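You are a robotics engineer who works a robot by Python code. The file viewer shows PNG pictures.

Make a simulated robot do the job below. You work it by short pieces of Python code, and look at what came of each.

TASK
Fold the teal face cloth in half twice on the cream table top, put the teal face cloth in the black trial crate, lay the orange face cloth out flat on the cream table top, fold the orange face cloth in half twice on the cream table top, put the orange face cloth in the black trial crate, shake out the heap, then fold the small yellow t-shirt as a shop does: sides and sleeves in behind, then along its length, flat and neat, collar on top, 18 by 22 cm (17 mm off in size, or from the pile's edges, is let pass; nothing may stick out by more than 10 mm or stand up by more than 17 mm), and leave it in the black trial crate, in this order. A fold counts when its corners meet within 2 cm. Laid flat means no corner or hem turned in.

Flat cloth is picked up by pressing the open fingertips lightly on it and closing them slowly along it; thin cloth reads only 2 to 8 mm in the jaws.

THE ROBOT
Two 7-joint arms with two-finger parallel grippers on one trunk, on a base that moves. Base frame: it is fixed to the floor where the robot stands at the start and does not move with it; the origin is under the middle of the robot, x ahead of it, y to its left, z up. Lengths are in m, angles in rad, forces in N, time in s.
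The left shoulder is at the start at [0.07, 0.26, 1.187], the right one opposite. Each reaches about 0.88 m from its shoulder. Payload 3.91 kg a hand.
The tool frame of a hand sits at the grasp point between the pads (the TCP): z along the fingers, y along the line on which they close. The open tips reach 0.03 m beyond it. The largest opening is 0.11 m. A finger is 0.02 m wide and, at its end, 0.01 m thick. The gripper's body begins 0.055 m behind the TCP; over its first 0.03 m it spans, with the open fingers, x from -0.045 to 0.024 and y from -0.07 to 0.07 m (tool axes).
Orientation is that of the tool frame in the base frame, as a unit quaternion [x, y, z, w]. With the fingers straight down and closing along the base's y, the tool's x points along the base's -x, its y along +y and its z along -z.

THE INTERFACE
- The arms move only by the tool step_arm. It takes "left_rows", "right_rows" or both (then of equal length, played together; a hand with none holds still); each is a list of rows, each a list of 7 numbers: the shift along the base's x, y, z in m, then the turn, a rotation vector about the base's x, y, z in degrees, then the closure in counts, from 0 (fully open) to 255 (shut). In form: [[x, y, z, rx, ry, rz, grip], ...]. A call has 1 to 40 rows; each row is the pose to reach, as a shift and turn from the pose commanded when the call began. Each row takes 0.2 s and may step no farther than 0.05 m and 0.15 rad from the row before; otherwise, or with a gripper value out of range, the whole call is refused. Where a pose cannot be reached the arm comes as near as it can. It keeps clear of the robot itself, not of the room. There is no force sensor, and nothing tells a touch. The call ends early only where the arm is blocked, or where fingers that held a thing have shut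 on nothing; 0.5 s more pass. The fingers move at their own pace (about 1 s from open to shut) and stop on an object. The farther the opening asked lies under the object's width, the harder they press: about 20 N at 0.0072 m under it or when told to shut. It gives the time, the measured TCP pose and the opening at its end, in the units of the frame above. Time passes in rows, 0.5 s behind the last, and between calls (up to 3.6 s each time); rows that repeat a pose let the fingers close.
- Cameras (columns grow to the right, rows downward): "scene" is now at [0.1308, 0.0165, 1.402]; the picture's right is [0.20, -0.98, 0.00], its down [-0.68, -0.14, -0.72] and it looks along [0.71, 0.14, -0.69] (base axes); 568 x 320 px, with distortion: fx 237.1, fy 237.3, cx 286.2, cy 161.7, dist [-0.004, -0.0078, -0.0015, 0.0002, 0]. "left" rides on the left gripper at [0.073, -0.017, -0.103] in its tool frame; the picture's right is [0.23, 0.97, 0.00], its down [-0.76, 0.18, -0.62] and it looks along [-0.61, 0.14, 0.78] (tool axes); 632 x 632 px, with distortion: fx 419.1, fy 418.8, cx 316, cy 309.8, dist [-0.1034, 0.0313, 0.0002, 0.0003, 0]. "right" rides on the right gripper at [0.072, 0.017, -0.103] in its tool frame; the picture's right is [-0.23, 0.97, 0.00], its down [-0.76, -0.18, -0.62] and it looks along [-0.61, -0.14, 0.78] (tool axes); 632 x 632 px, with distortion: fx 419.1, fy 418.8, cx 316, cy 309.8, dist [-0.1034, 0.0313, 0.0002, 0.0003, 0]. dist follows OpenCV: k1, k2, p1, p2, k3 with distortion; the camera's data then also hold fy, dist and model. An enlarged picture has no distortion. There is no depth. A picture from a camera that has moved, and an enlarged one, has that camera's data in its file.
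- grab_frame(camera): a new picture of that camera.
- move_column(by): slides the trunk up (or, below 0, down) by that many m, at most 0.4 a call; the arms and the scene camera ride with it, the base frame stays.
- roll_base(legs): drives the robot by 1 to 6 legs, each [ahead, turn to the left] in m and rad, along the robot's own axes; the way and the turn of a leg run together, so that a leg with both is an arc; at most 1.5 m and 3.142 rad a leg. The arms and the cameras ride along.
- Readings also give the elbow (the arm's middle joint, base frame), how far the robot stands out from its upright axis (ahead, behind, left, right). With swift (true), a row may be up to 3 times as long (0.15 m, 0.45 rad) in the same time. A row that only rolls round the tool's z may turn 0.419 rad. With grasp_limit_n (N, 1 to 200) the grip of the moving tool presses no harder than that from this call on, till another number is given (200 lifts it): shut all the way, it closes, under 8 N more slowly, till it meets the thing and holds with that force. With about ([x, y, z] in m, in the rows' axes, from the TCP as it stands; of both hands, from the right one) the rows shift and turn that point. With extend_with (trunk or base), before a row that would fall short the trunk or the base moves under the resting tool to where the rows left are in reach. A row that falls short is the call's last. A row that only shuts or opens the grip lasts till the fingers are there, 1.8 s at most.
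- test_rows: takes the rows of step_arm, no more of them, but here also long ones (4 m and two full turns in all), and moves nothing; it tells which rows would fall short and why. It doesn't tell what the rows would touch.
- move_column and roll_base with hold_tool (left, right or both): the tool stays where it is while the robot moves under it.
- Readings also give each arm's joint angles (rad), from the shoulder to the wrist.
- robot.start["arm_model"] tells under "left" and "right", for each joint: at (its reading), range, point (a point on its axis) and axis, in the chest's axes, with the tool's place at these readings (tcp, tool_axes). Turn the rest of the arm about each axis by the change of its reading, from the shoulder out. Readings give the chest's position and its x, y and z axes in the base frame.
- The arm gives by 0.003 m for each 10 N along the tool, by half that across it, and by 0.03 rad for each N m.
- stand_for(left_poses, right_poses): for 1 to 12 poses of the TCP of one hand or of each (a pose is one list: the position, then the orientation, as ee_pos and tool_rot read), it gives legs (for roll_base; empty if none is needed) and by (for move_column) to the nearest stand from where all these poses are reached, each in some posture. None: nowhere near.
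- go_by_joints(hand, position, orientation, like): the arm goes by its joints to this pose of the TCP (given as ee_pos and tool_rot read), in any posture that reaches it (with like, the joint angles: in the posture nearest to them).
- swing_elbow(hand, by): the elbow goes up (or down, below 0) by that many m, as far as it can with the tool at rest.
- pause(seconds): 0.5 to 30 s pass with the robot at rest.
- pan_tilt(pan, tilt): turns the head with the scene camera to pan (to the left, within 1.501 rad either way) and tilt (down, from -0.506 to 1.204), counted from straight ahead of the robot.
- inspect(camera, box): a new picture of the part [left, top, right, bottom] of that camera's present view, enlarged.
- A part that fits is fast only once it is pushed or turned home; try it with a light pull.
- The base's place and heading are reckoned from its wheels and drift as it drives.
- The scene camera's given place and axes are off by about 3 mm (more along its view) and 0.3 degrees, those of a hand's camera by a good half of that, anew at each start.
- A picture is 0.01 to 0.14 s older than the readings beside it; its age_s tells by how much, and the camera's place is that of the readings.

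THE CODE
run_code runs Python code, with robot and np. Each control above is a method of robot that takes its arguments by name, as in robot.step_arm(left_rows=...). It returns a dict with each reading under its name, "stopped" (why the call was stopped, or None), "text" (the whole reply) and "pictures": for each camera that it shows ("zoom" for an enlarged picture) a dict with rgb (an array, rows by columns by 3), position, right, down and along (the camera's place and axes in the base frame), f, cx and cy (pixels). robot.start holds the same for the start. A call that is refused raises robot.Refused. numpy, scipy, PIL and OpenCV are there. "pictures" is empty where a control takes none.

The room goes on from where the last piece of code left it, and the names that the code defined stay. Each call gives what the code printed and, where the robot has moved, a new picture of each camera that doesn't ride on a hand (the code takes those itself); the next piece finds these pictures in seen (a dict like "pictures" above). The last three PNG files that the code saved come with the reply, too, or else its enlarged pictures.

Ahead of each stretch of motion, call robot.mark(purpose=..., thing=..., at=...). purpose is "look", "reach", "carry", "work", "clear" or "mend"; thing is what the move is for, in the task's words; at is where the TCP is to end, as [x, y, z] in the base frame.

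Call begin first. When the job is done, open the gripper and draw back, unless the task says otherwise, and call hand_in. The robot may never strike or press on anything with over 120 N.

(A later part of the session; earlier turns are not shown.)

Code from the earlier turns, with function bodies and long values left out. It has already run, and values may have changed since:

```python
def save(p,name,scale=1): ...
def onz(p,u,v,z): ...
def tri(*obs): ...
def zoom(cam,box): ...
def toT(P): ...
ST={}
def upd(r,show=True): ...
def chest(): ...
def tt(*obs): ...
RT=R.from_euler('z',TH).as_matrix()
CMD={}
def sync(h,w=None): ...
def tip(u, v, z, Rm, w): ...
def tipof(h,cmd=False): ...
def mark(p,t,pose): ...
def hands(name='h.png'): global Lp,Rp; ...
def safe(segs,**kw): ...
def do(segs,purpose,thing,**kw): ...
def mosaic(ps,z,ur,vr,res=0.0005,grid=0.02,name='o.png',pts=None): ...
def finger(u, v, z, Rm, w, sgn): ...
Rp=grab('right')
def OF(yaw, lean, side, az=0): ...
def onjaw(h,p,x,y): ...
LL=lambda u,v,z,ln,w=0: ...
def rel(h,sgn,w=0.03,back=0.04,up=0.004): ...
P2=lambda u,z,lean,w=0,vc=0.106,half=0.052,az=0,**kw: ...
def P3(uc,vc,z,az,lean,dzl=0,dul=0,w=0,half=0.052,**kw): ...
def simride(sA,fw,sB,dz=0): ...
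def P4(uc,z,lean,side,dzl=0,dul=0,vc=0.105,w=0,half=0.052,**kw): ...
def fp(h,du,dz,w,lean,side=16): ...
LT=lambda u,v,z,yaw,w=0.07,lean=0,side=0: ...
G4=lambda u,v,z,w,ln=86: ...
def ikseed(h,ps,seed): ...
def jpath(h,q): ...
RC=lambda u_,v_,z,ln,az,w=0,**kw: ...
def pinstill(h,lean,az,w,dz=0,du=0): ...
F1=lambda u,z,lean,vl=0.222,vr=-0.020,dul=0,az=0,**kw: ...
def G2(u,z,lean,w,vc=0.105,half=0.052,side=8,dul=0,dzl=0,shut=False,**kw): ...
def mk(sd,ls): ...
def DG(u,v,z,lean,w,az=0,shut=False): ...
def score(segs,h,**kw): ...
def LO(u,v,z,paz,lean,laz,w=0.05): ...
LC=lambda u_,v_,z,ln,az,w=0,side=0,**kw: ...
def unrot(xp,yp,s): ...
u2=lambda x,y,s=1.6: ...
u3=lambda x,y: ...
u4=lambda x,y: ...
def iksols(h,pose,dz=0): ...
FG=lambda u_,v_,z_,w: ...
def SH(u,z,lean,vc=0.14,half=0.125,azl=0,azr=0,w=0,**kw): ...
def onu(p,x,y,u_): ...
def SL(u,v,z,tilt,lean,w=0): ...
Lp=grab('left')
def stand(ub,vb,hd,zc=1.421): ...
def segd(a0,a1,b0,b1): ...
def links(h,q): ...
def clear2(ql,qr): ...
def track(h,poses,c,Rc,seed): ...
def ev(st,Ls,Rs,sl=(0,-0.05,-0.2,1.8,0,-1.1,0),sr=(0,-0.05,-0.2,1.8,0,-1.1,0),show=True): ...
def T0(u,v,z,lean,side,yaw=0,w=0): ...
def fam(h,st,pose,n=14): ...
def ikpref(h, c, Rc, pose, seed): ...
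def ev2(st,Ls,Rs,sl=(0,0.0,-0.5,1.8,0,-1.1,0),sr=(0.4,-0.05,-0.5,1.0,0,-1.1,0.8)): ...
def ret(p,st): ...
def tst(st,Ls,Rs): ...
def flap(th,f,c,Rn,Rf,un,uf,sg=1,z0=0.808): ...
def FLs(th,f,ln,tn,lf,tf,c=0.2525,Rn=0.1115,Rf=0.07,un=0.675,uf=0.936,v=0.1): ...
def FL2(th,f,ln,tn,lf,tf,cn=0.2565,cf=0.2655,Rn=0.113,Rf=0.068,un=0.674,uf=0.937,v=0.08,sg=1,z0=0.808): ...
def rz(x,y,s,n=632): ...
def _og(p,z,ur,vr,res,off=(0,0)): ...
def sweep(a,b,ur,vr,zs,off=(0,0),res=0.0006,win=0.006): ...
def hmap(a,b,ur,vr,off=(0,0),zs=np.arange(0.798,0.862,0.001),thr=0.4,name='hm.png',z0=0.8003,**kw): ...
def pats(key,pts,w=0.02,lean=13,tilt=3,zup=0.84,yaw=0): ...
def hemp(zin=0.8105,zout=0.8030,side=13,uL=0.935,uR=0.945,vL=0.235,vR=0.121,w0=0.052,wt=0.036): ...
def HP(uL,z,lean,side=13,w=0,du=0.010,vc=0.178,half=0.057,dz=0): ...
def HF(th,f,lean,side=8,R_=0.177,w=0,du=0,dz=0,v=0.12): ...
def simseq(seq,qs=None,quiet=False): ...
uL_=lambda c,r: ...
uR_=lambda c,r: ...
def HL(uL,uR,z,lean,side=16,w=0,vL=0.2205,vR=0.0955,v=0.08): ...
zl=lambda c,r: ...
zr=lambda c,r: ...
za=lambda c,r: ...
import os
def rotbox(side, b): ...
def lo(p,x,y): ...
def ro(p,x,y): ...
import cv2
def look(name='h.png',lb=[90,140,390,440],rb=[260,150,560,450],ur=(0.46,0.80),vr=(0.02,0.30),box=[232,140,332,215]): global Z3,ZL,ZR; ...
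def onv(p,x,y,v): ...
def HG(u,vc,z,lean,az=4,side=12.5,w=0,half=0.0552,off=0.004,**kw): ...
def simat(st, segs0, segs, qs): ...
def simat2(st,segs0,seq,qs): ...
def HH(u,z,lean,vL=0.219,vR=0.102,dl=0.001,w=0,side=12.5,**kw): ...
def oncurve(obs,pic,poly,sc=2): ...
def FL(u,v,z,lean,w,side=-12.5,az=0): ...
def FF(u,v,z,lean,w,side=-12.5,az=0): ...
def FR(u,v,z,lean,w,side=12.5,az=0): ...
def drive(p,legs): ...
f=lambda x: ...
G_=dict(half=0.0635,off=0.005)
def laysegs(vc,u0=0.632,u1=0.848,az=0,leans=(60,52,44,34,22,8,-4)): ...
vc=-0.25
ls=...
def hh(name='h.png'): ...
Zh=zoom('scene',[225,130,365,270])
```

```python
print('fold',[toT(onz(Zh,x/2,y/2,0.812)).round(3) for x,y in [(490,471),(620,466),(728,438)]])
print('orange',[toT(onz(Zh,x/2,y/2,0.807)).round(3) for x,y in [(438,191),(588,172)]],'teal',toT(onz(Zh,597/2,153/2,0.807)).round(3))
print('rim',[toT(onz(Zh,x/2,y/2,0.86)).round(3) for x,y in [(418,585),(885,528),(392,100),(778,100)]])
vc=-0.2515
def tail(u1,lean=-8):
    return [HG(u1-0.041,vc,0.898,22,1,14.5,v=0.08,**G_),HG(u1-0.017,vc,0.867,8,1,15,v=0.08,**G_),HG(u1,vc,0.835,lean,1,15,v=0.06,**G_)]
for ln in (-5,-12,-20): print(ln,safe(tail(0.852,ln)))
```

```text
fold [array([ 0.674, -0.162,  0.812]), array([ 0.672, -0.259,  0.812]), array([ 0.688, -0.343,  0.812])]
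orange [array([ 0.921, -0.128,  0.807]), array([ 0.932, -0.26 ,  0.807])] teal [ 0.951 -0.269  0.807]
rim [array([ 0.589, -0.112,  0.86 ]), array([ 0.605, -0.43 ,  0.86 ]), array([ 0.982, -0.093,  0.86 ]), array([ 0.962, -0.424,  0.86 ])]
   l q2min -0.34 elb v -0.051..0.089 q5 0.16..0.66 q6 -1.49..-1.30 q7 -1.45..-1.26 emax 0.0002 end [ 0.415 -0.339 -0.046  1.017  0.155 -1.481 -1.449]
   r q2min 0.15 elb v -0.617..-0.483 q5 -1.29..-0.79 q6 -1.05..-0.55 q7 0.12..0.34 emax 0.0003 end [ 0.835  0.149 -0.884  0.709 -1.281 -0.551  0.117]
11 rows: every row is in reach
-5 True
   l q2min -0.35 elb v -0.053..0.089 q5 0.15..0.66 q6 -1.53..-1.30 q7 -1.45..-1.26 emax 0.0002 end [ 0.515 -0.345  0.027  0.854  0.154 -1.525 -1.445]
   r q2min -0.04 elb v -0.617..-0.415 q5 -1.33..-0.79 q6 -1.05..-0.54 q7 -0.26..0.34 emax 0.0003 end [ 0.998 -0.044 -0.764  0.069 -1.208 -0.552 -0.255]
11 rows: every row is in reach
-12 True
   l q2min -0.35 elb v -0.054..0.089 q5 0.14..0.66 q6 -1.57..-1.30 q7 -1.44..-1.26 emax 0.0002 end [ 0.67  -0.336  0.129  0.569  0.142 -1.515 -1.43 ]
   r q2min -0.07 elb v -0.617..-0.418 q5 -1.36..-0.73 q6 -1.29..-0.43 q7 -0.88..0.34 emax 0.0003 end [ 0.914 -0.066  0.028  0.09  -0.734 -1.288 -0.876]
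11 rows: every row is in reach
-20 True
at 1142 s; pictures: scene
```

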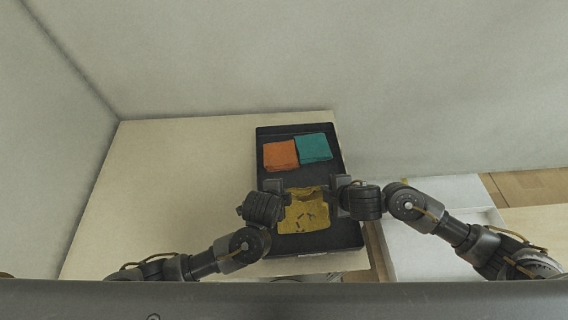

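```python
if do(tail(0.850,-7),'carry','small yellow t-shirt'):
    hh();Zh=zoom('scene',[235,135,355,255]);save(Zh,'z.png',2)
    print('fold',[toT(onz(Zh,x/2,y/2,0.812)).round(3) for x,y in [(490,471)]])
```

```text
l q2min -0.34 elb v -0.052..0.090 q5 0.16..0.67 q6 -1.50..-1.30 q7 -1.45..-1.26 emax 0.0002 end [ 0.435 -0.342 -0.03   0.986  0.159 -1.5   -1.451]
   r q2min 0.12 elb v -0.618..-0.473 q5 -1.31..-0.79 q6 -1.05..-0.53 q7 0.10..0.34 emax 0.0002 end [ 0.863  0.123 -0.893  0.622 -1.295 -0.527  0.095]
11 rows: every row is in reach
l tcpT [0.8518, -0.1807, 0.8617] w 0.0077 elbT [0.66  0.017 1.144] q [0.66, -0.119, -0.311, 0.67, -1.075, -1.124, -0.134]
r tcpT [0.8544, -0.3229, 0.8666] w 0.0081 elbT [ 0.678 -0.472  1.19 ] q [0.864, 0.122, -0.895, 0.623, -1.295, -0.527, 0.098]
t 1146.1 base [0.3513, -0.0996, 0.142] chest [0.3521, -0.1003, 1.4215] out [0.62, 0.28, 0.32, 0.36]
l tip [0.8482, -0.1885, 0.8329] err [-0.4 -0.5  0.4]
r tip [0.8508, -0.3152, 0.8378] err [-0.6 -0.2  0.3]
fold [array([ 0.708, -0.173,  0.812])]
at 1146 s; pictures: scene, h.png, z.png
```

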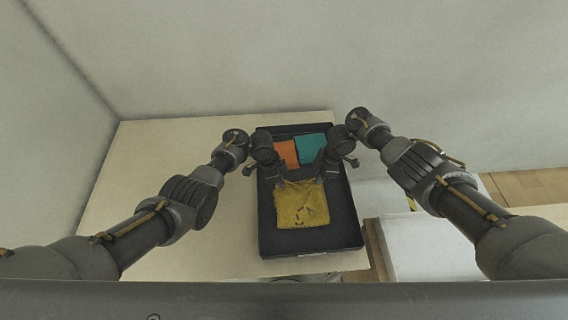

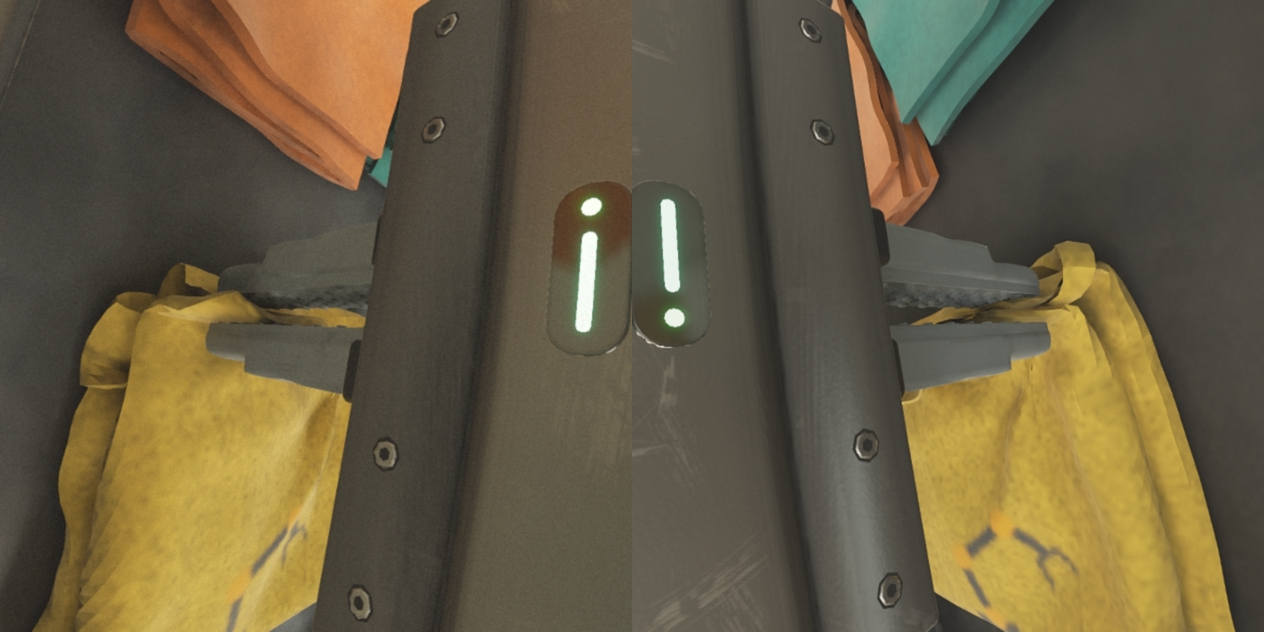

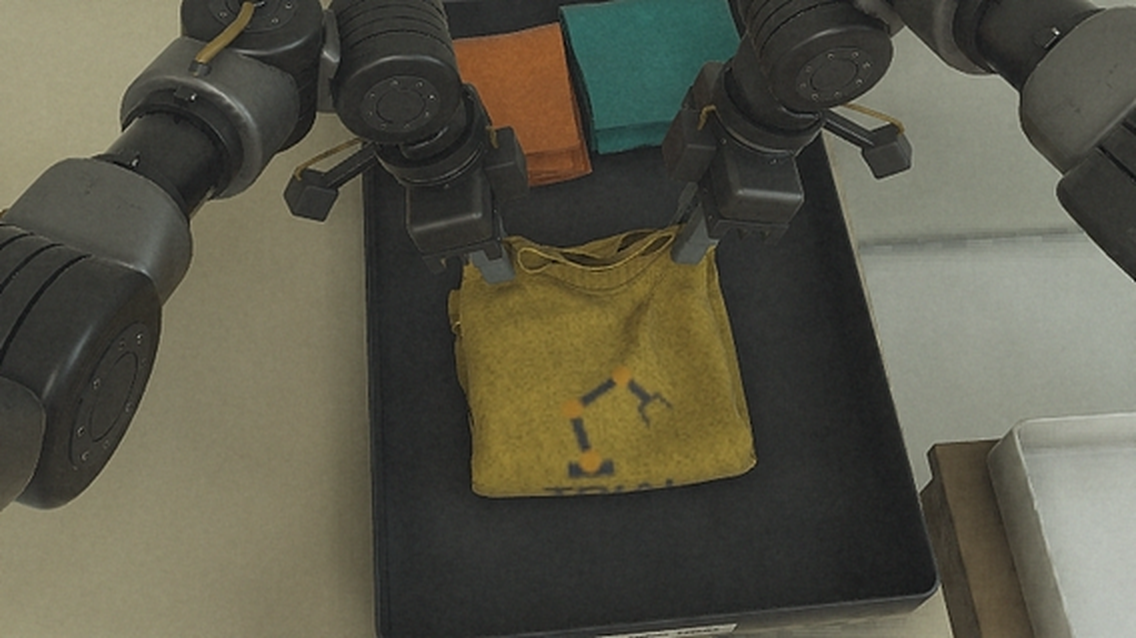

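```python
Zh=zoom('scene',[265,160,335,235]);save(Zh,'z.png',2)
mosaic([Zh],0.83,(0.65,0.93),(-0.37,-0.13),res=0.0004,name='o.png')
```

```text
at 1146 s; pictures: z.png, o.png
```

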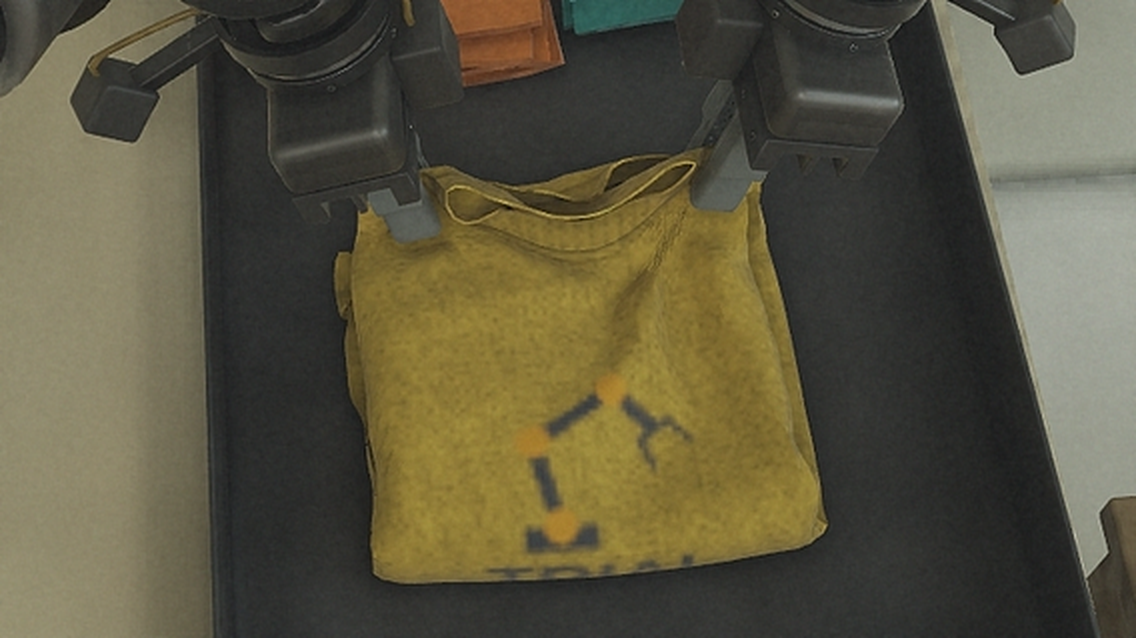

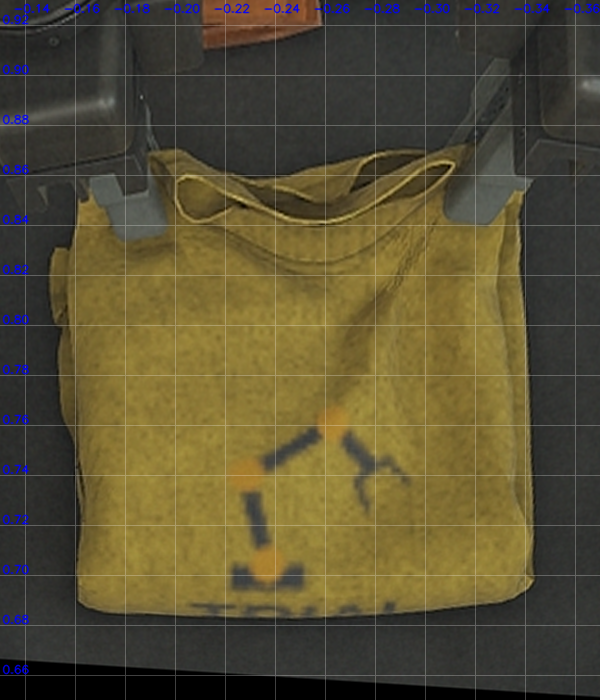

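```python
def NN(uL,uR,zL,zR,lean,w,side=15,vL=-0.188,vR=-0.315,az=1,**kw):
    return dict(L=finger(uL,vL,zL,OF(-90,lean,-side,az),w,-1),R=finger(uR,vR,zR,OF(90,lean,side,az),w,1),**kw)
sg=[NN(0.8445,0.847,0.833,0.836,-8,0.025,n=2),NN(0.846,0.848,0.833,0.834,-8,0.048,n=2)]
if do(sg,'clear','small yellow t-shirt'):
    hh();Zh=zoom('scene',[265,155,335,230]);save(Zh,'z.png',2)
```

```text
l q2min -0.14 elb v 0.008..0.016 q5 -1.05..-0.94 q6 -1.11..-1.05 q7 -0.28..-0.16 emax 0.0001 end [ 0.755 -0.138 -0.313  0.465 -0.944 -1.053 -0.282]
   r q2min -0.04 elb v -0.463..-0.416 q5 -1.27..-1.12 q6 -0.56..-0.44 q7 -0.33..0.05 emax 0.0003 end [ 0.986 -0.044 -0.73   0.077 -1.118 -0.565 -0.331]
4 rows: every row is in reach
l tcpT [0.8733, -0.1808, 0.8588] w 0.0484 elbT [0.684 0.008 1.168] q [0.752, -0.14, -0.314, 0.476, -0.953, -1.061, -0.271]
r tcpT [0.8753, -0.3231, 0.8591] w 0.0484 elbT [ 0.706 -0.421  1.228] q [0.974, -0.028, -0.735, 0.124, -1.143, -0.571, -0.297]
t 1148.1 base [0.3513, -0.0996, 0.142] chest [0.3531, -0.0996, 1.4208] out [0.64, 0.28, 0.32, 0.33]
l tip [0.8693, -0.1885, 0.8301] err [-0.4 -0.9  0.4]
r tip [0.8711, -0.3153, 0.8304] err [-0.7 -0.7 -0.2]
at 1148 s; pictures: scene, h.png, z.png
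```

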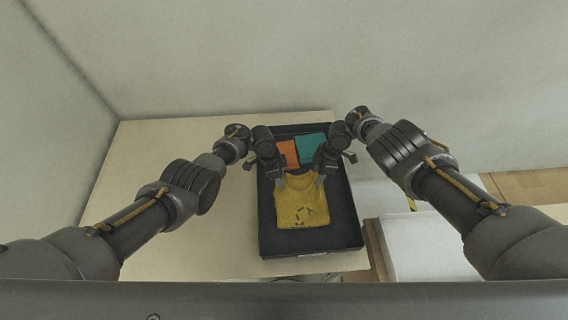

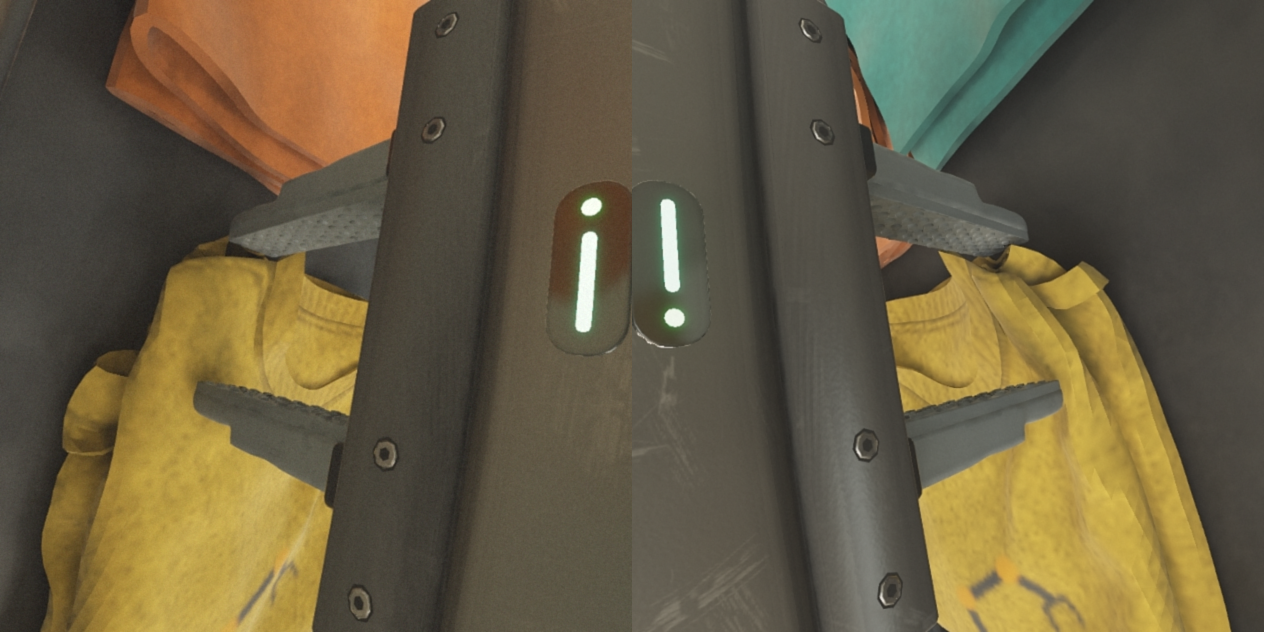

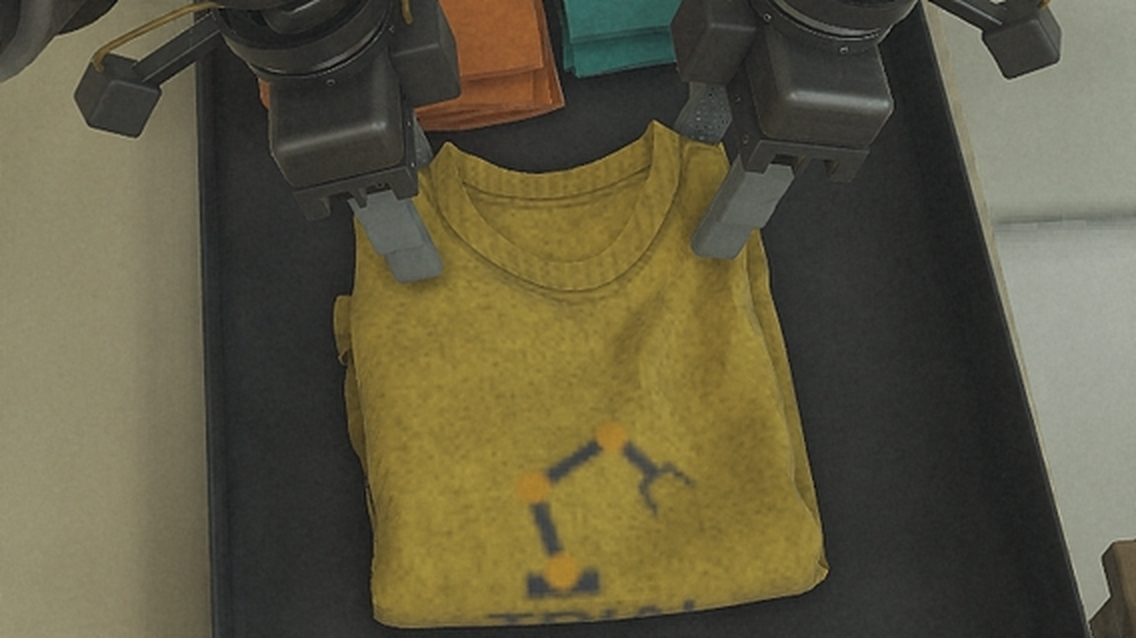

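```python
sg=[NN(0.848,0.850,0.848,0.849,0,0.05,v=0.08),NN(0.80,0.80,0.94,0.94,22,0.06,side=17,vL=-0.165,vR=-0.34,v=0.15)]
if do(sg,'clear','small yellow t-shirt'):
    hh();Zh=zoom('scene',[265,155,335,235]);save(Zh,'z.png',2)
    mosaic([Zh],0.825,(0.66,0.94),(-0.37,-0.13),res=0.0003,name='o.png')
```

```text
l q2min -0.13 elb v 0.020..0.050 q5 -1.44..-1.03 q6 -1.45..-1.09 q7 -0.16..0.21 emax 0.0002 end [ 0.275 -0.128 -0.161  1.703 -1.436 -1.452  0.084]
   r q2min 0.11 elb v -0.610..-0.469 q5 -1.29..-1.23 q6 -0.79..-0.50 q7 0.05..0.46 emax 0.0003 end [ 0.591  0.506 -0.777  1.784 -1.27  -0.793  0.461]
6 rows: every row is in reach
l tcpT [0.8167, -0.1571, 0.9782] w 0.0605 elbT [0.539 0.023 1.069] q [0.276, -0.136, -0.155, 1.702, -1.45, -1.461, 0.091]
r tcpT [0.8164, -0.3494, 0.978] w 0.0605 elbT [ 0.596 -0.633  1.181] q [0.71, 0.583, -1.004, 1.808, -1.133, -0.719, 0.539]
t 1150.6 base [0.3513, -0.0996, 0.142] chest [0.3536, -0.0994, 1.4209] out [0.55, 0.28, 0.32, 0.53]
l tip [0.8276, -0.1656, 0.9516] err [-0.2 -1.1  0.4]
r tip [0.827, -0.3403, 0.9514] err [-0.8 -0.8  0.2]
at 1151 s; pictures: scene, h.png, z.png, o.png
```

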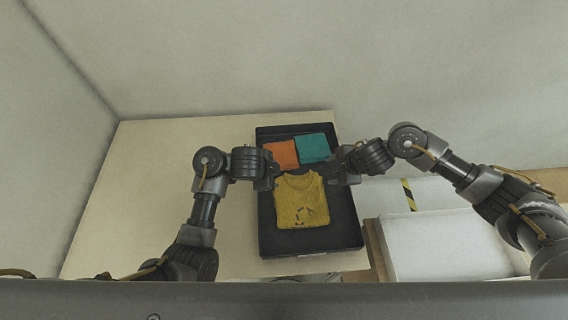

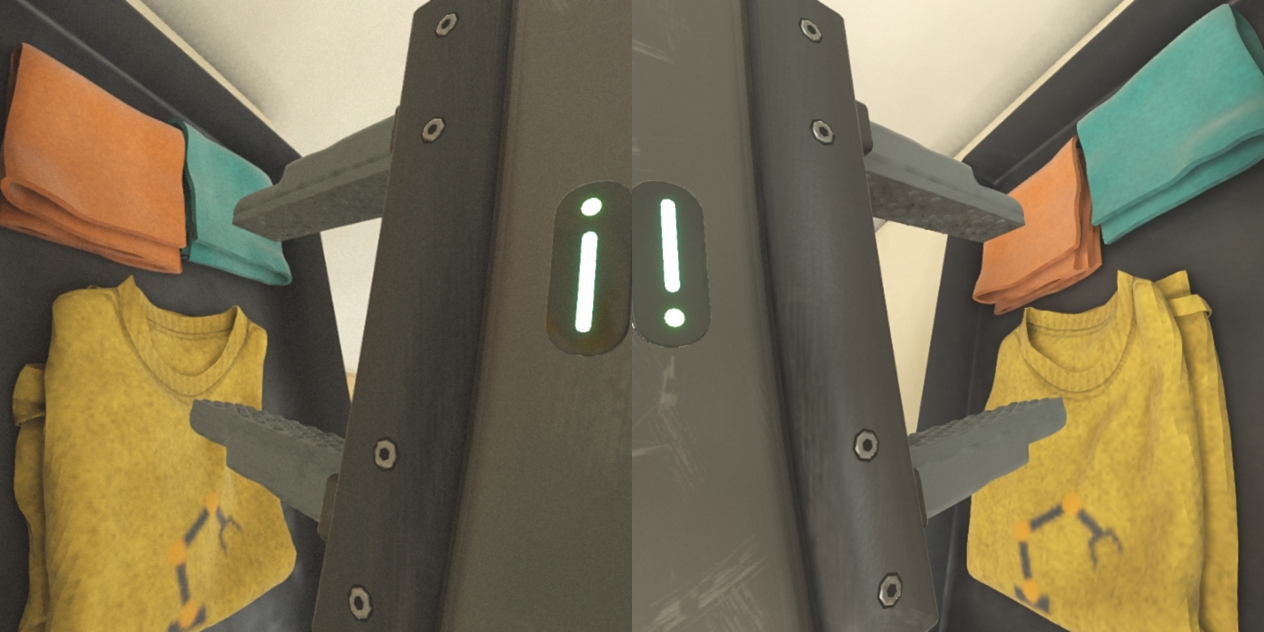

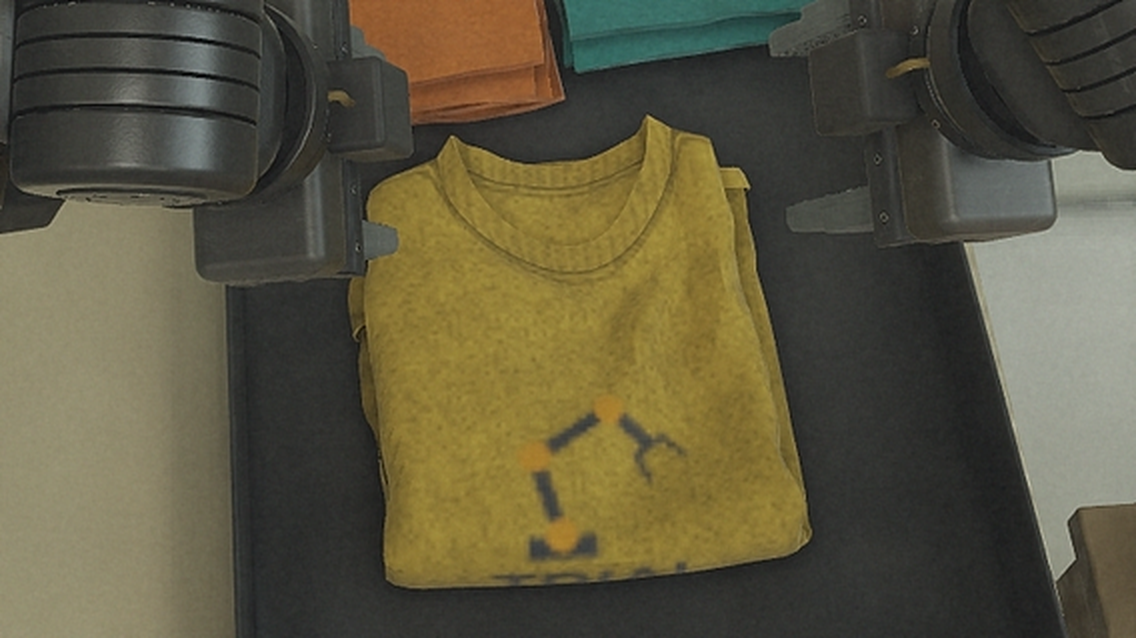

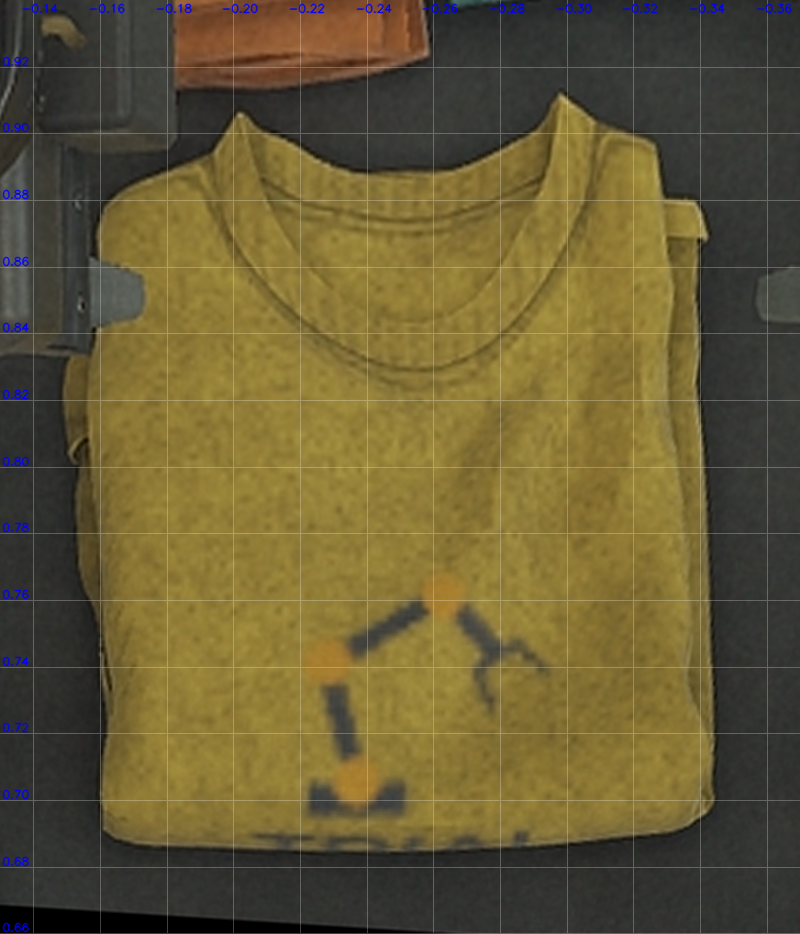

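```python
Zm,C=hmap(Lp,Rp,(0.68,0.93),(-0.36,-0.14),zs=np.arange(0.800,0.865,0.001),z0=0.804,name='hm.png')
Zm2,C2=hmap(Rp,Zh,(0.68,0.93),(-0.36,-0.14),off=(0,0.003),zs=np.arange(0.800,0.865,0.001),z0=0.804,name='hm2.png')
print('tipL',tt(lo(Lp,132,275),ro(Rp,395,307)),tt(lo(Lp,132,275),(Zh,453/2,135/2)))
print('tipR',tt(lo(Lp,238,305),ro(Rp,486,270)),tt(ro(Rp,486,270),(Zh,647/2,115/2)))
print('dots',tt(lo(Lp,178,552),ro(Rp,389,530)),tt(lo(Lp,212,503),ro(Rp,440,503)),tt(ro(Rp,389,530),(Zh,535/2,456/2)),tt(lo(Lp,178,552),(Zh,535/2,456/2)))
```

```text
tipL (array([ 0.905, -0.201,  0.83 ]), array([0., 0.])) (array([ 0.905, -0.203,  0.827]), array([0.001, 0.001]))
tipR (array([ 0.907, -0.295,  0.837]), array([0., 0.])) (array([ 0.905, -0.296,  0.838]), array([0.001, 0.001]))
dots (array([ 0.738, -0.227,  0.837]), array([0., 0.])) (array([ 0.761, -0.262,  0.83 ]), array([0., 0.])) (array([ 0.738, -0.228,  0.837]), array([0.001, 0.001])) (array([ 0.738, -0.228,  0.835]), array([0., 0.]))
at 1151 s; pictures: hm.png, hm2.png
```

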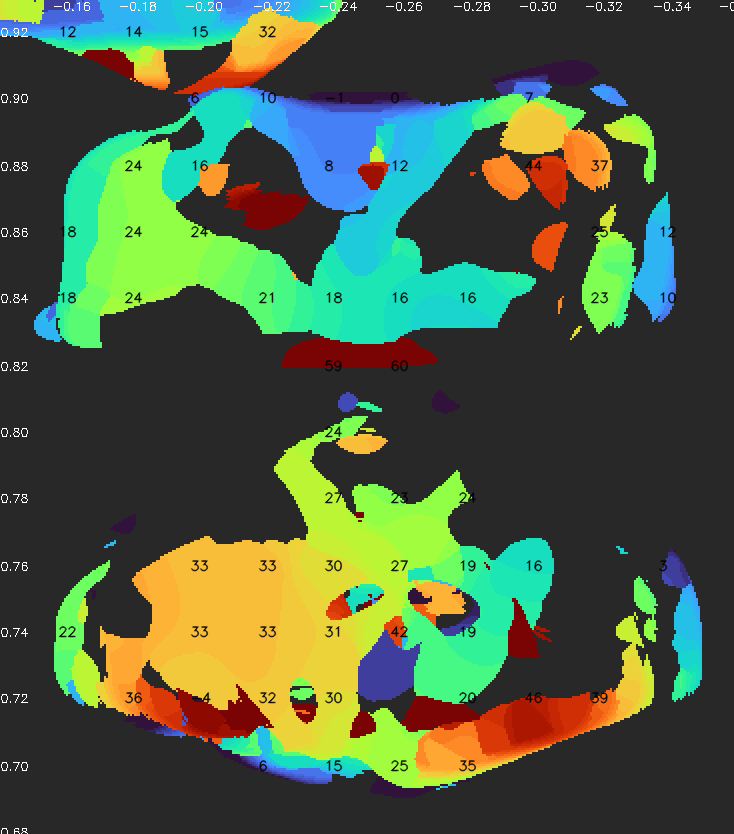

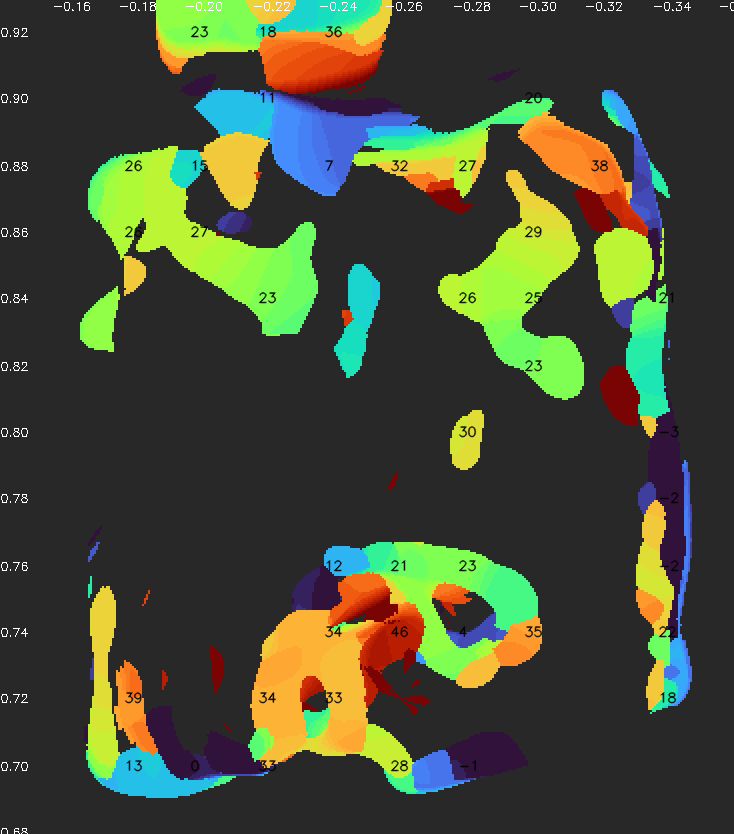

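```python
Zl=zoom('left',rotbox('left',[0,260,260,520]));Zr=zoom('right',rotbox('right',[400,250,631,481]))
save(np.hstack([np.rot90(Zl['rgb'],1),np.rot90(Zr['rgb'],-1)]),'h.png')
Za=zoom('scene',[268,168,308,208]);Zb=zoom('scene',[298,166,338,206]);save(np.hstack([Za['rgb'][:,100:468],Zb['rgb'][:,100:468]]),'z.png',2)
mosaic([Lp,Rp],0.815,(0.66,0.94),(-0.37,-0.13),res=0.0004,name='o.png')
```

```text
at 1151 s; pictures: h.png, z.png, o.png
```

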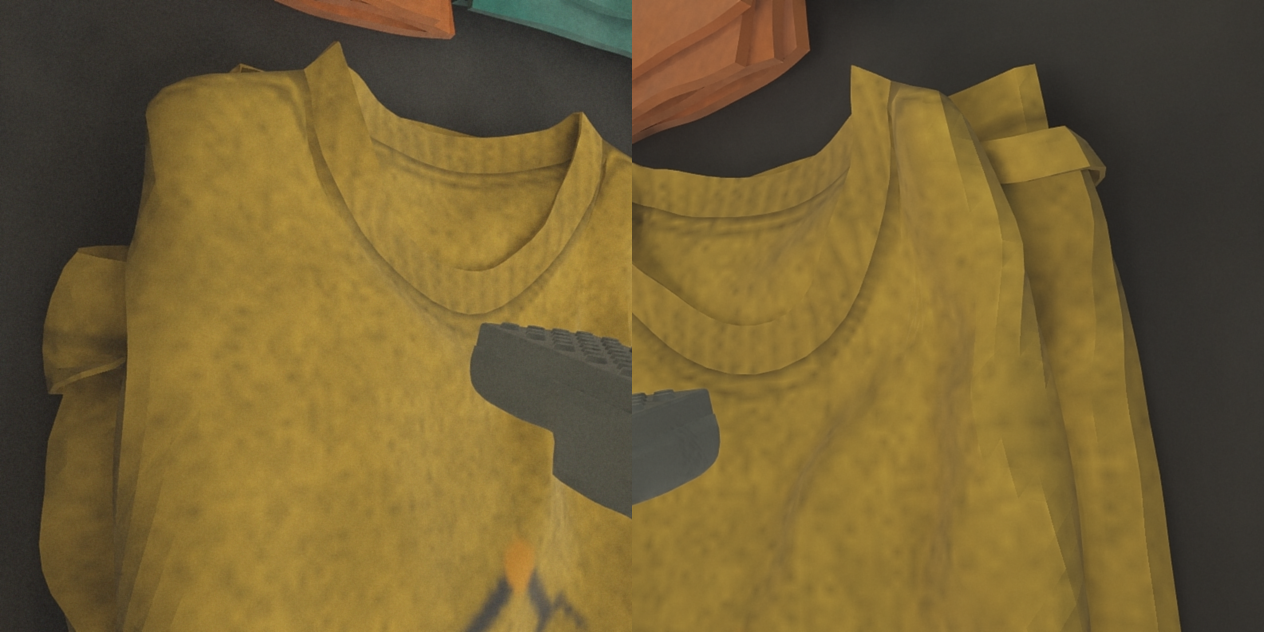

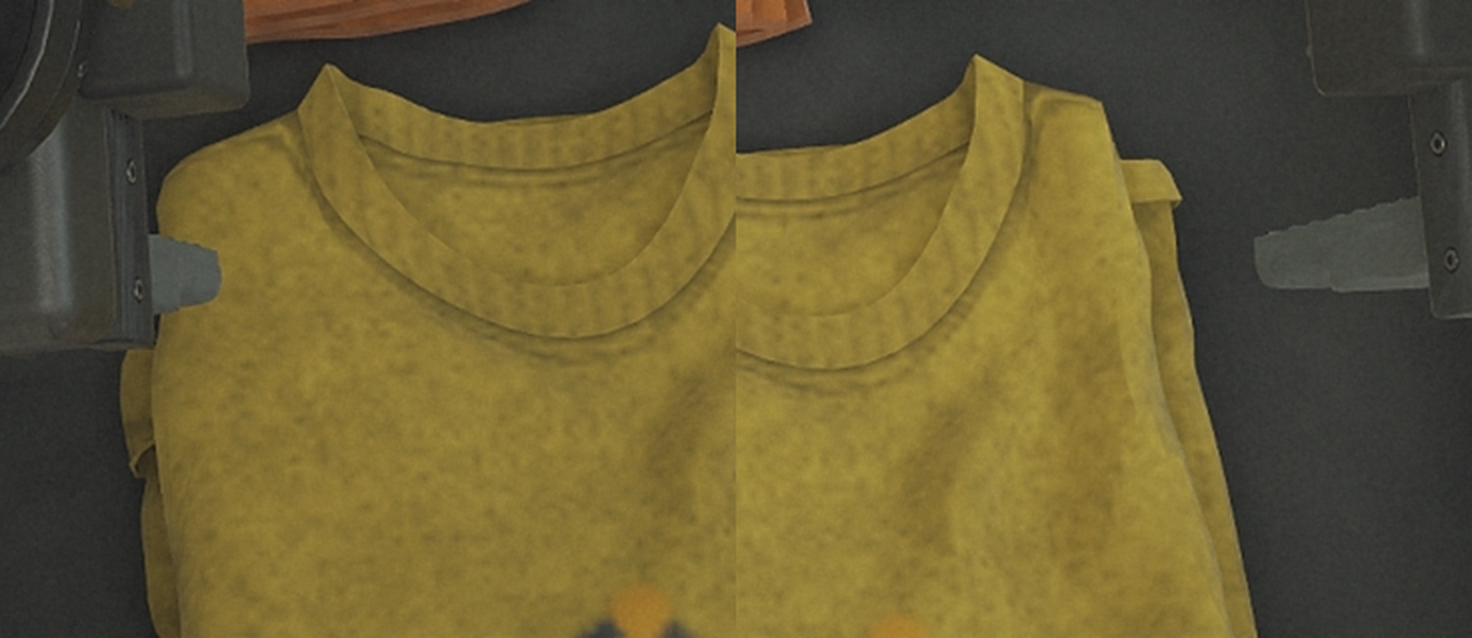

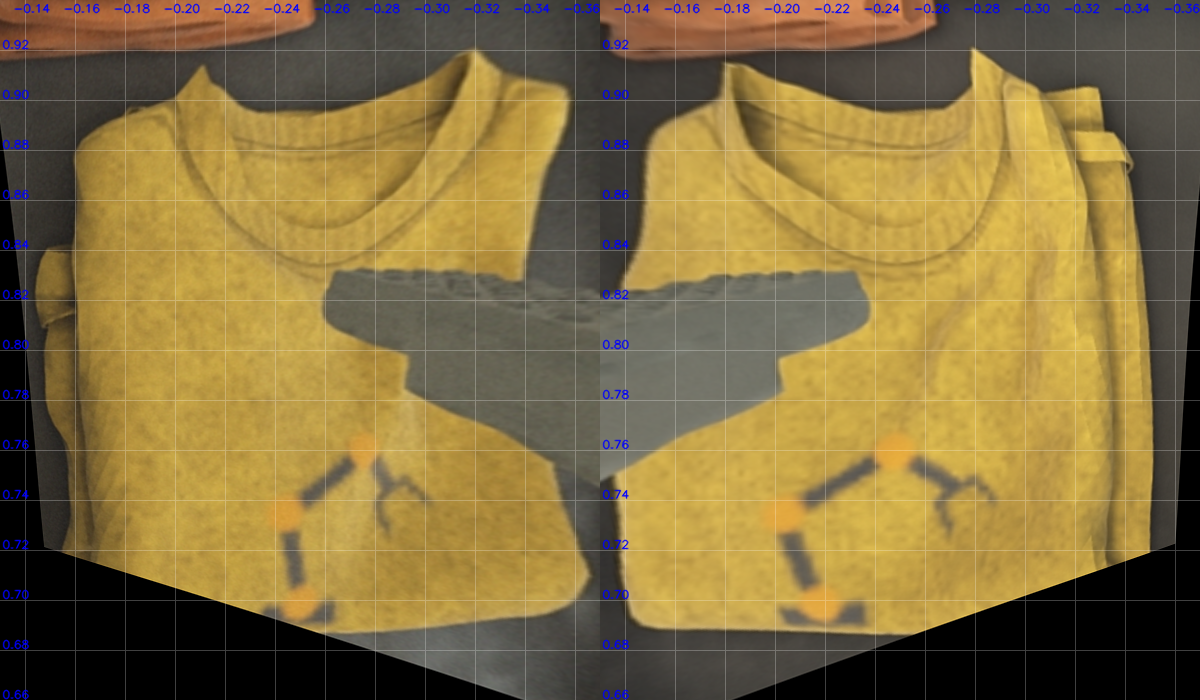

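```python
A=lambda x,y:(Za,x/2+100,y/2);B=lambda x,y:(Zb,(x-736)/2+100,y/2)
print('flare near',tt(lo(Zl,50,393),A(133,471)))
print('R wrap',tt(ro(Zr,473,170),B(1182,200)),tt(ro(Zr,432,127),B(1163,160)))
print('R shoulder',tt(ro(Zr,313,93),B(1102,102)),'R collar base',tt(ro(Zr,260,82),B(1025,80)),'R tip',tt(ro(Zr,219,65),B(975,54)))
print('L tip',tt(lo(Zl,337,42),A(328,64)),'L collar base',tt(lo(Zl,303,70),A(298,112)))
print('neck back',tt(lo(Zl,490,138),A(520,122)),'neck front',tt(lo(Zl,478,314),A(565,337)))
# side outlines by two tangent rays
def side(obsA,picB,poly,f):
    best=None
    P=np.array(poly,float)
    for a,b in zip(P[:-1],P[1:]):
        for t in np.linspace(0,1,25):
            q=a+(b-a)*t;X,e=tri(obsA,f(*q))
            if best is None or max(e)<best[0]: best=(max(e),toT(X))
    return best[1].round(4)
pl_=[(125,350),(121,400),(130,465),(143,480),(141,540),(150,610),(160,636)]
for p in [(78,250),(43,340),(55,410),(40,545),(50,600)]: print('flare',side(lo(Zl,*p),Za,pl_,A))
pl_=[(185,157),(160,195),(153,350),(155,440),(172,540),(182,636)]
for p in [(148,110),(135,220),(127,330),(118,520),(115,620)]: print('top left edge',side(lo(Zl,*p),Za,pl_,A))
pl_=[(1102,102),(1148,260),(1160,370),(1185,460),(1212,545),(1225,636)]
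for p in [(350,155),(388,240),(410,360),(440,480),(458,620)]: print('top right edge',side(ro(Zr,*p),Zb,pl_,B))
pl_=[(1172,205),(1192,330),(1205,410),(1235,530),(1255,636)]
for p in [(465,200),(490,290),(515,410),(535,530),(548,625)]: print('low right edge',side(ro(Zr,*p),Zb,pl_,B))
print('hem corner',[toT(onz(*ro(Zr,403,65),z)).round(4) for z in (0.808,0.815)])
```

```text
flare near (array([ 0.811, -0.151,  0.805]), array([0., 0.]))
R wrap (array([ 0.873, -0.344,  0.817]), array([0., 0.])) (array([ 0.881, -0.34 ,  0.824]), array([0.001, 0.001]))
R shoulder (array([ 0.887, -0.324,  0.843]), array([0.001, 0.001])) R collar base (array([ 0.897, -0.307,  0.838]), array([0.001, 0.001])) R tip (array([ 0.905, -0.296,  0.838]), array([0.001, 0.001]))
L tip (array([ 0.905, -0.202,  0.827]), array([0.001, 0.001])) L collar base (array([ 0.895, -0.195,  0.824]), array([0.001, 0.001]))
neck back (array([ 0.881, -0.246,  0.84 ]), array([0.002, 0.002])) neck front (array([ 0.831, -0.253,  0.825]), array([0.001, 0.001]))
flare [ 0.841 -0.151  0.809]
flare [ 0.823 -0.149  0.802]
flare [ 0.808 -0.153  0.803]
flare [ 0.78  -0.153  0.803]
flare [ 0.77  -0.156  0.806]
top left edge [ 0.878 -0.16   0.815]
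top left edge [ 0.848 -0.158  0.819]
top left edge [ 0.822 -0.157  0.823]
top left edge [ 0.783 -0.16   0.821]
top left edge [ 0.764 -0.161  0.821]
top right edge [ 0.875 -0.327  0.835]
top right edge [ 0.857 -0.331  0.828]
top right edge [ 0.831 -0.332  0.822]
top right edge [ 0.808 -0.334  0.818]
top right edge [ 0.781 -0.337  0.82 ]
low right edge [ 0.867 -0.342  0.817]
low right edge [ 0.848 -0.343  0.811]
low right edge [ 0.824 -0.344  0.806]
low right edge [ 0.8   -0.345  0.806]
low right edge [ 0.783 -0.346  0.805]
hem corner [array([ 0.908, -0.325,  0.808]), array([ 0.904, -0.329,  0.815])]
at 1151 s; pictures: none, as the robot has not moved
```

```python
def hmulti(pairs,ur,vr,zs=np.arange(0.803,0.856,0.001),name='hm.png',z0=0.804,res=0.0006,win=0.006,thr=0.33):
    Ss=0;Ws=0;s=win/res;g=lambda X:cv2.GaussianBlur(X,(0,0),s)
    for a,b,off in pairs:
        S_=[];M_=[]
        for z in zs:
            A_,ya=_og(a,z,ur,vr,res);B_,yb=_og(b,z,ur,vr,res,off);m=cv2.erode((ya&yb).astype(np.float32),np.ones((5,5),np.uint8))
            A_=np.clip(A_,-.05,.05)*m;B_=np.clip(B_,-.05,.05)*m;w=(g(m)>0.45)*g(m)
            S_.append(g(A_*B_)/np.sqrt(g(A_*A_)*g(B_*B_)+1e-12)*w);M_.append(w)
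        Ss=Ss+np.array(S_);Ws=Ws+np.array(M_)
    Sc_=Ss/np.maximum(Ws,0.8);Zm=zs[Sc_.argmax(0)];C=Sc_.max(0)
    col=cv2.applyColorMap(np.clip((Zm-z0)/0.05*255,0,255).astype(np.uint8),cv2.COLORMAP_TURBO)[...,::-1].copy();col[C<thr]=40
    col=cv2.resize(col,None,fx=2,fy=2,interpolation=cv2.INTER_NEAREST)
    for u in np.arange(np.ceil(ur[0]/0.02)*0.02,ur[1],0.02):
        y=int((ur[1]-u)/res);cv2.putText(col,'%.2f'%u,(0,2*y+4),0,0.4,(255,255,255),1)
        for v in np.arange(np.ceil(vr[0]/0.02)*0.02,vr[1],0.02):
            x=int((vr[1]-v)/res);cv2.putText(col,'%.2f'%v,(2*x-14,10),0,0.4,(255,255,255),1)
            if 0<=y<Zm.shape[0] and 0<=x<Zm.shape[1] and C[y,x]>thr: cv2.putText(col,'%d'%round((Zm[y,x]-z0)*1000),(2*x-8,2*y+4),0,0.45,(0,0,0),1,cv2.LINE_AA)
    save(col,name);return Zm,C
ZL=zoom('left',rotbox('left',[0,262,369,631]));ZR=zoom('right',rotbox('right',[262,262,631,631]))
Zs1=zoom('scene',[272,166,332,200]);Zs2=zoom('scene',[272,198,332,232])
off=(0,-0.001)
Zm,C=hmulti([(ZL,ZR,(0,0)),(ZL,Zs1,off),(ZL,Zs2,off),(ZR,Zs1,off),(ZR,Zs2,off)],(0.67,0.92),(-0.36,-0.14))
```

```text
at 1151 s; pictures: hm.png
```

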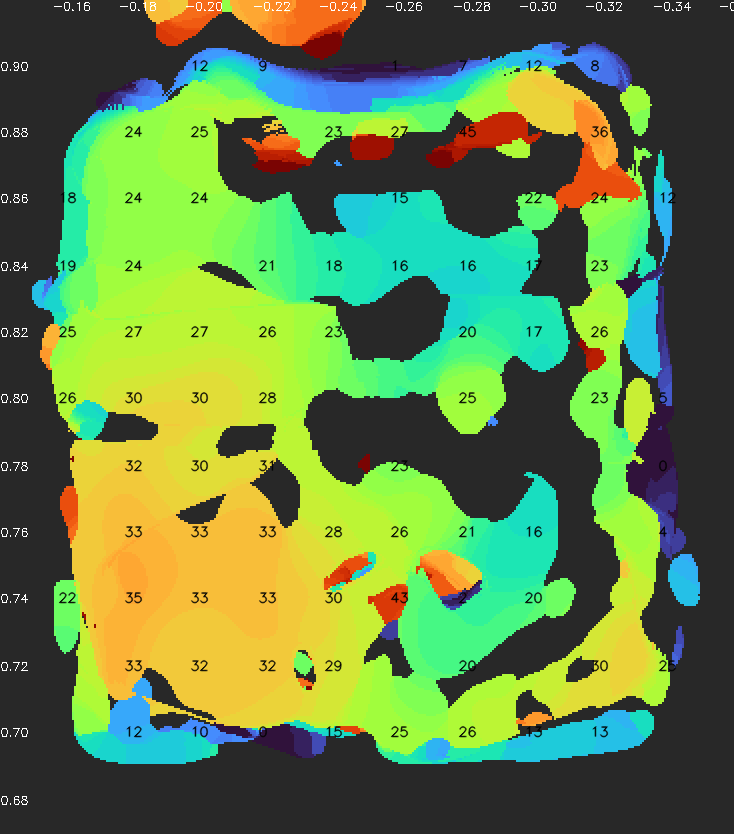

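```python
def TL(u,v,z,lean,w,side=-8,az=1): return tip(u,v,z,OF(-90,lean,side,az),w)
def TR(u,v,z,lean,w,side=8,az=1): return tip(u,v,z,OF(90,lean,side,az),w)
sg=[dict(L=TL(0.742,-0.19,0.86,8,0.03),R=TR(0.868,-0.312,0.862,6,0.010),v=0.15),
    dict(L=TL(0.742,-0.19,0.819,4,0.03),R=TR(0.869,-0.313,0.838,4,0.010),v=0.08),
    dict(R=TR(0.877,-0.322,0.826,3,0.010),v=0.03),
    dict(R=TR(0.878,-0.324,0.817,3,0.010),n=2)]
print(safe(sg))
```

```text
l q2min -0.14 elb v 0.022..0.050 q5 -1.41..-1.09 q6 -1.52..-1.34 q7 0.09..0.19 emax 0.0002 end [ 0.298 -0.031 -0.573  1.336 -1.088 -1.34   0.163]
   r q2min 0.17 elb v -0.613..-0.487 q5 -1.21..-1.08 q6 -0.71..-0.51 q7 0.21..0.54 emax 0.0003 end [ 0.871  0.17  -1.171  0.788 -1.08  -0.507  0.209]
13 rows: every row is in reach
True
at 1151 s; pictures: scene
```

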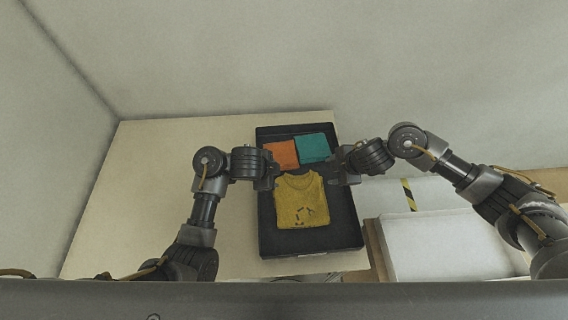

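```python
sg+= [dict(L=TL(0.742,-0.19,0.85,6,0.03),R=TR(0.878,-0.325,0.85,4,0.010),v=0.1),
      dict(L=TL(0.785,-0.150,0.875,10,0.02,side=-13),R=TR(0.85,-0.36,0.875,10,0.016,side=13),v=0.15)]
def top(name='o.png',z=0.82):
    global Zh
    Zh=zoom('scene',[265,155,335,235]);mosaic([Zh],z,(0.66,0.94),(-0.37,-0.13),res=0.0003,name=name)
if do(sg,'work','small yellow t-shirt'):
    hh();top()
```

```text
l q2min -0.14 elb v 0.022..0.050 q5 -1.41..-1.09 q6 -1.52..-1.34 q7 0.09..0.20 emax 0.0002 end [ 0.259 -0.072 -0.23   1.514 -1.411 -1.416  0.155]
   r q2min 0.17 elb v -0.613..-0.487 q5 -1.21..-1.08 q6 -0.71..-0.51 q7 0.21..0.54 emax 0.0003 end [ 0.773  0.453 -1.064  1.356 -1.15  -0.581  0.387]
18 rows: every row is in reach
l tcpT [0.7789, -0.1443, 0.9042] w 0.0198 elbT [0.511 0.027 1.06 ] q [0.197, -0.133, -0.145, 1.552, -1.246, -1.487, -0.096]
r tcpT [0.8442, -0.3677, 0.9046] w 0.017 elbT [ 0.627 -0.589  1.18 ] q [0.773, 0.452, -1.058, 1.353, -1.161, -0.581, 0.386]
t 1155.1 base [0.3513, -0.0996, 0.142] chest [0.3527, -0.0999, 1.4211] out [0.58, 0.28, 0.32, 0.48]
l tip [0.7841, -0.1509, 0.8754] err [-0.9 -0.9  0.4]
r tip [0.849, -0.3609, 0.8758] err [-1.  -0.9  0.8]
at 1155 s; pictures: scene, h.png, o.png
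```

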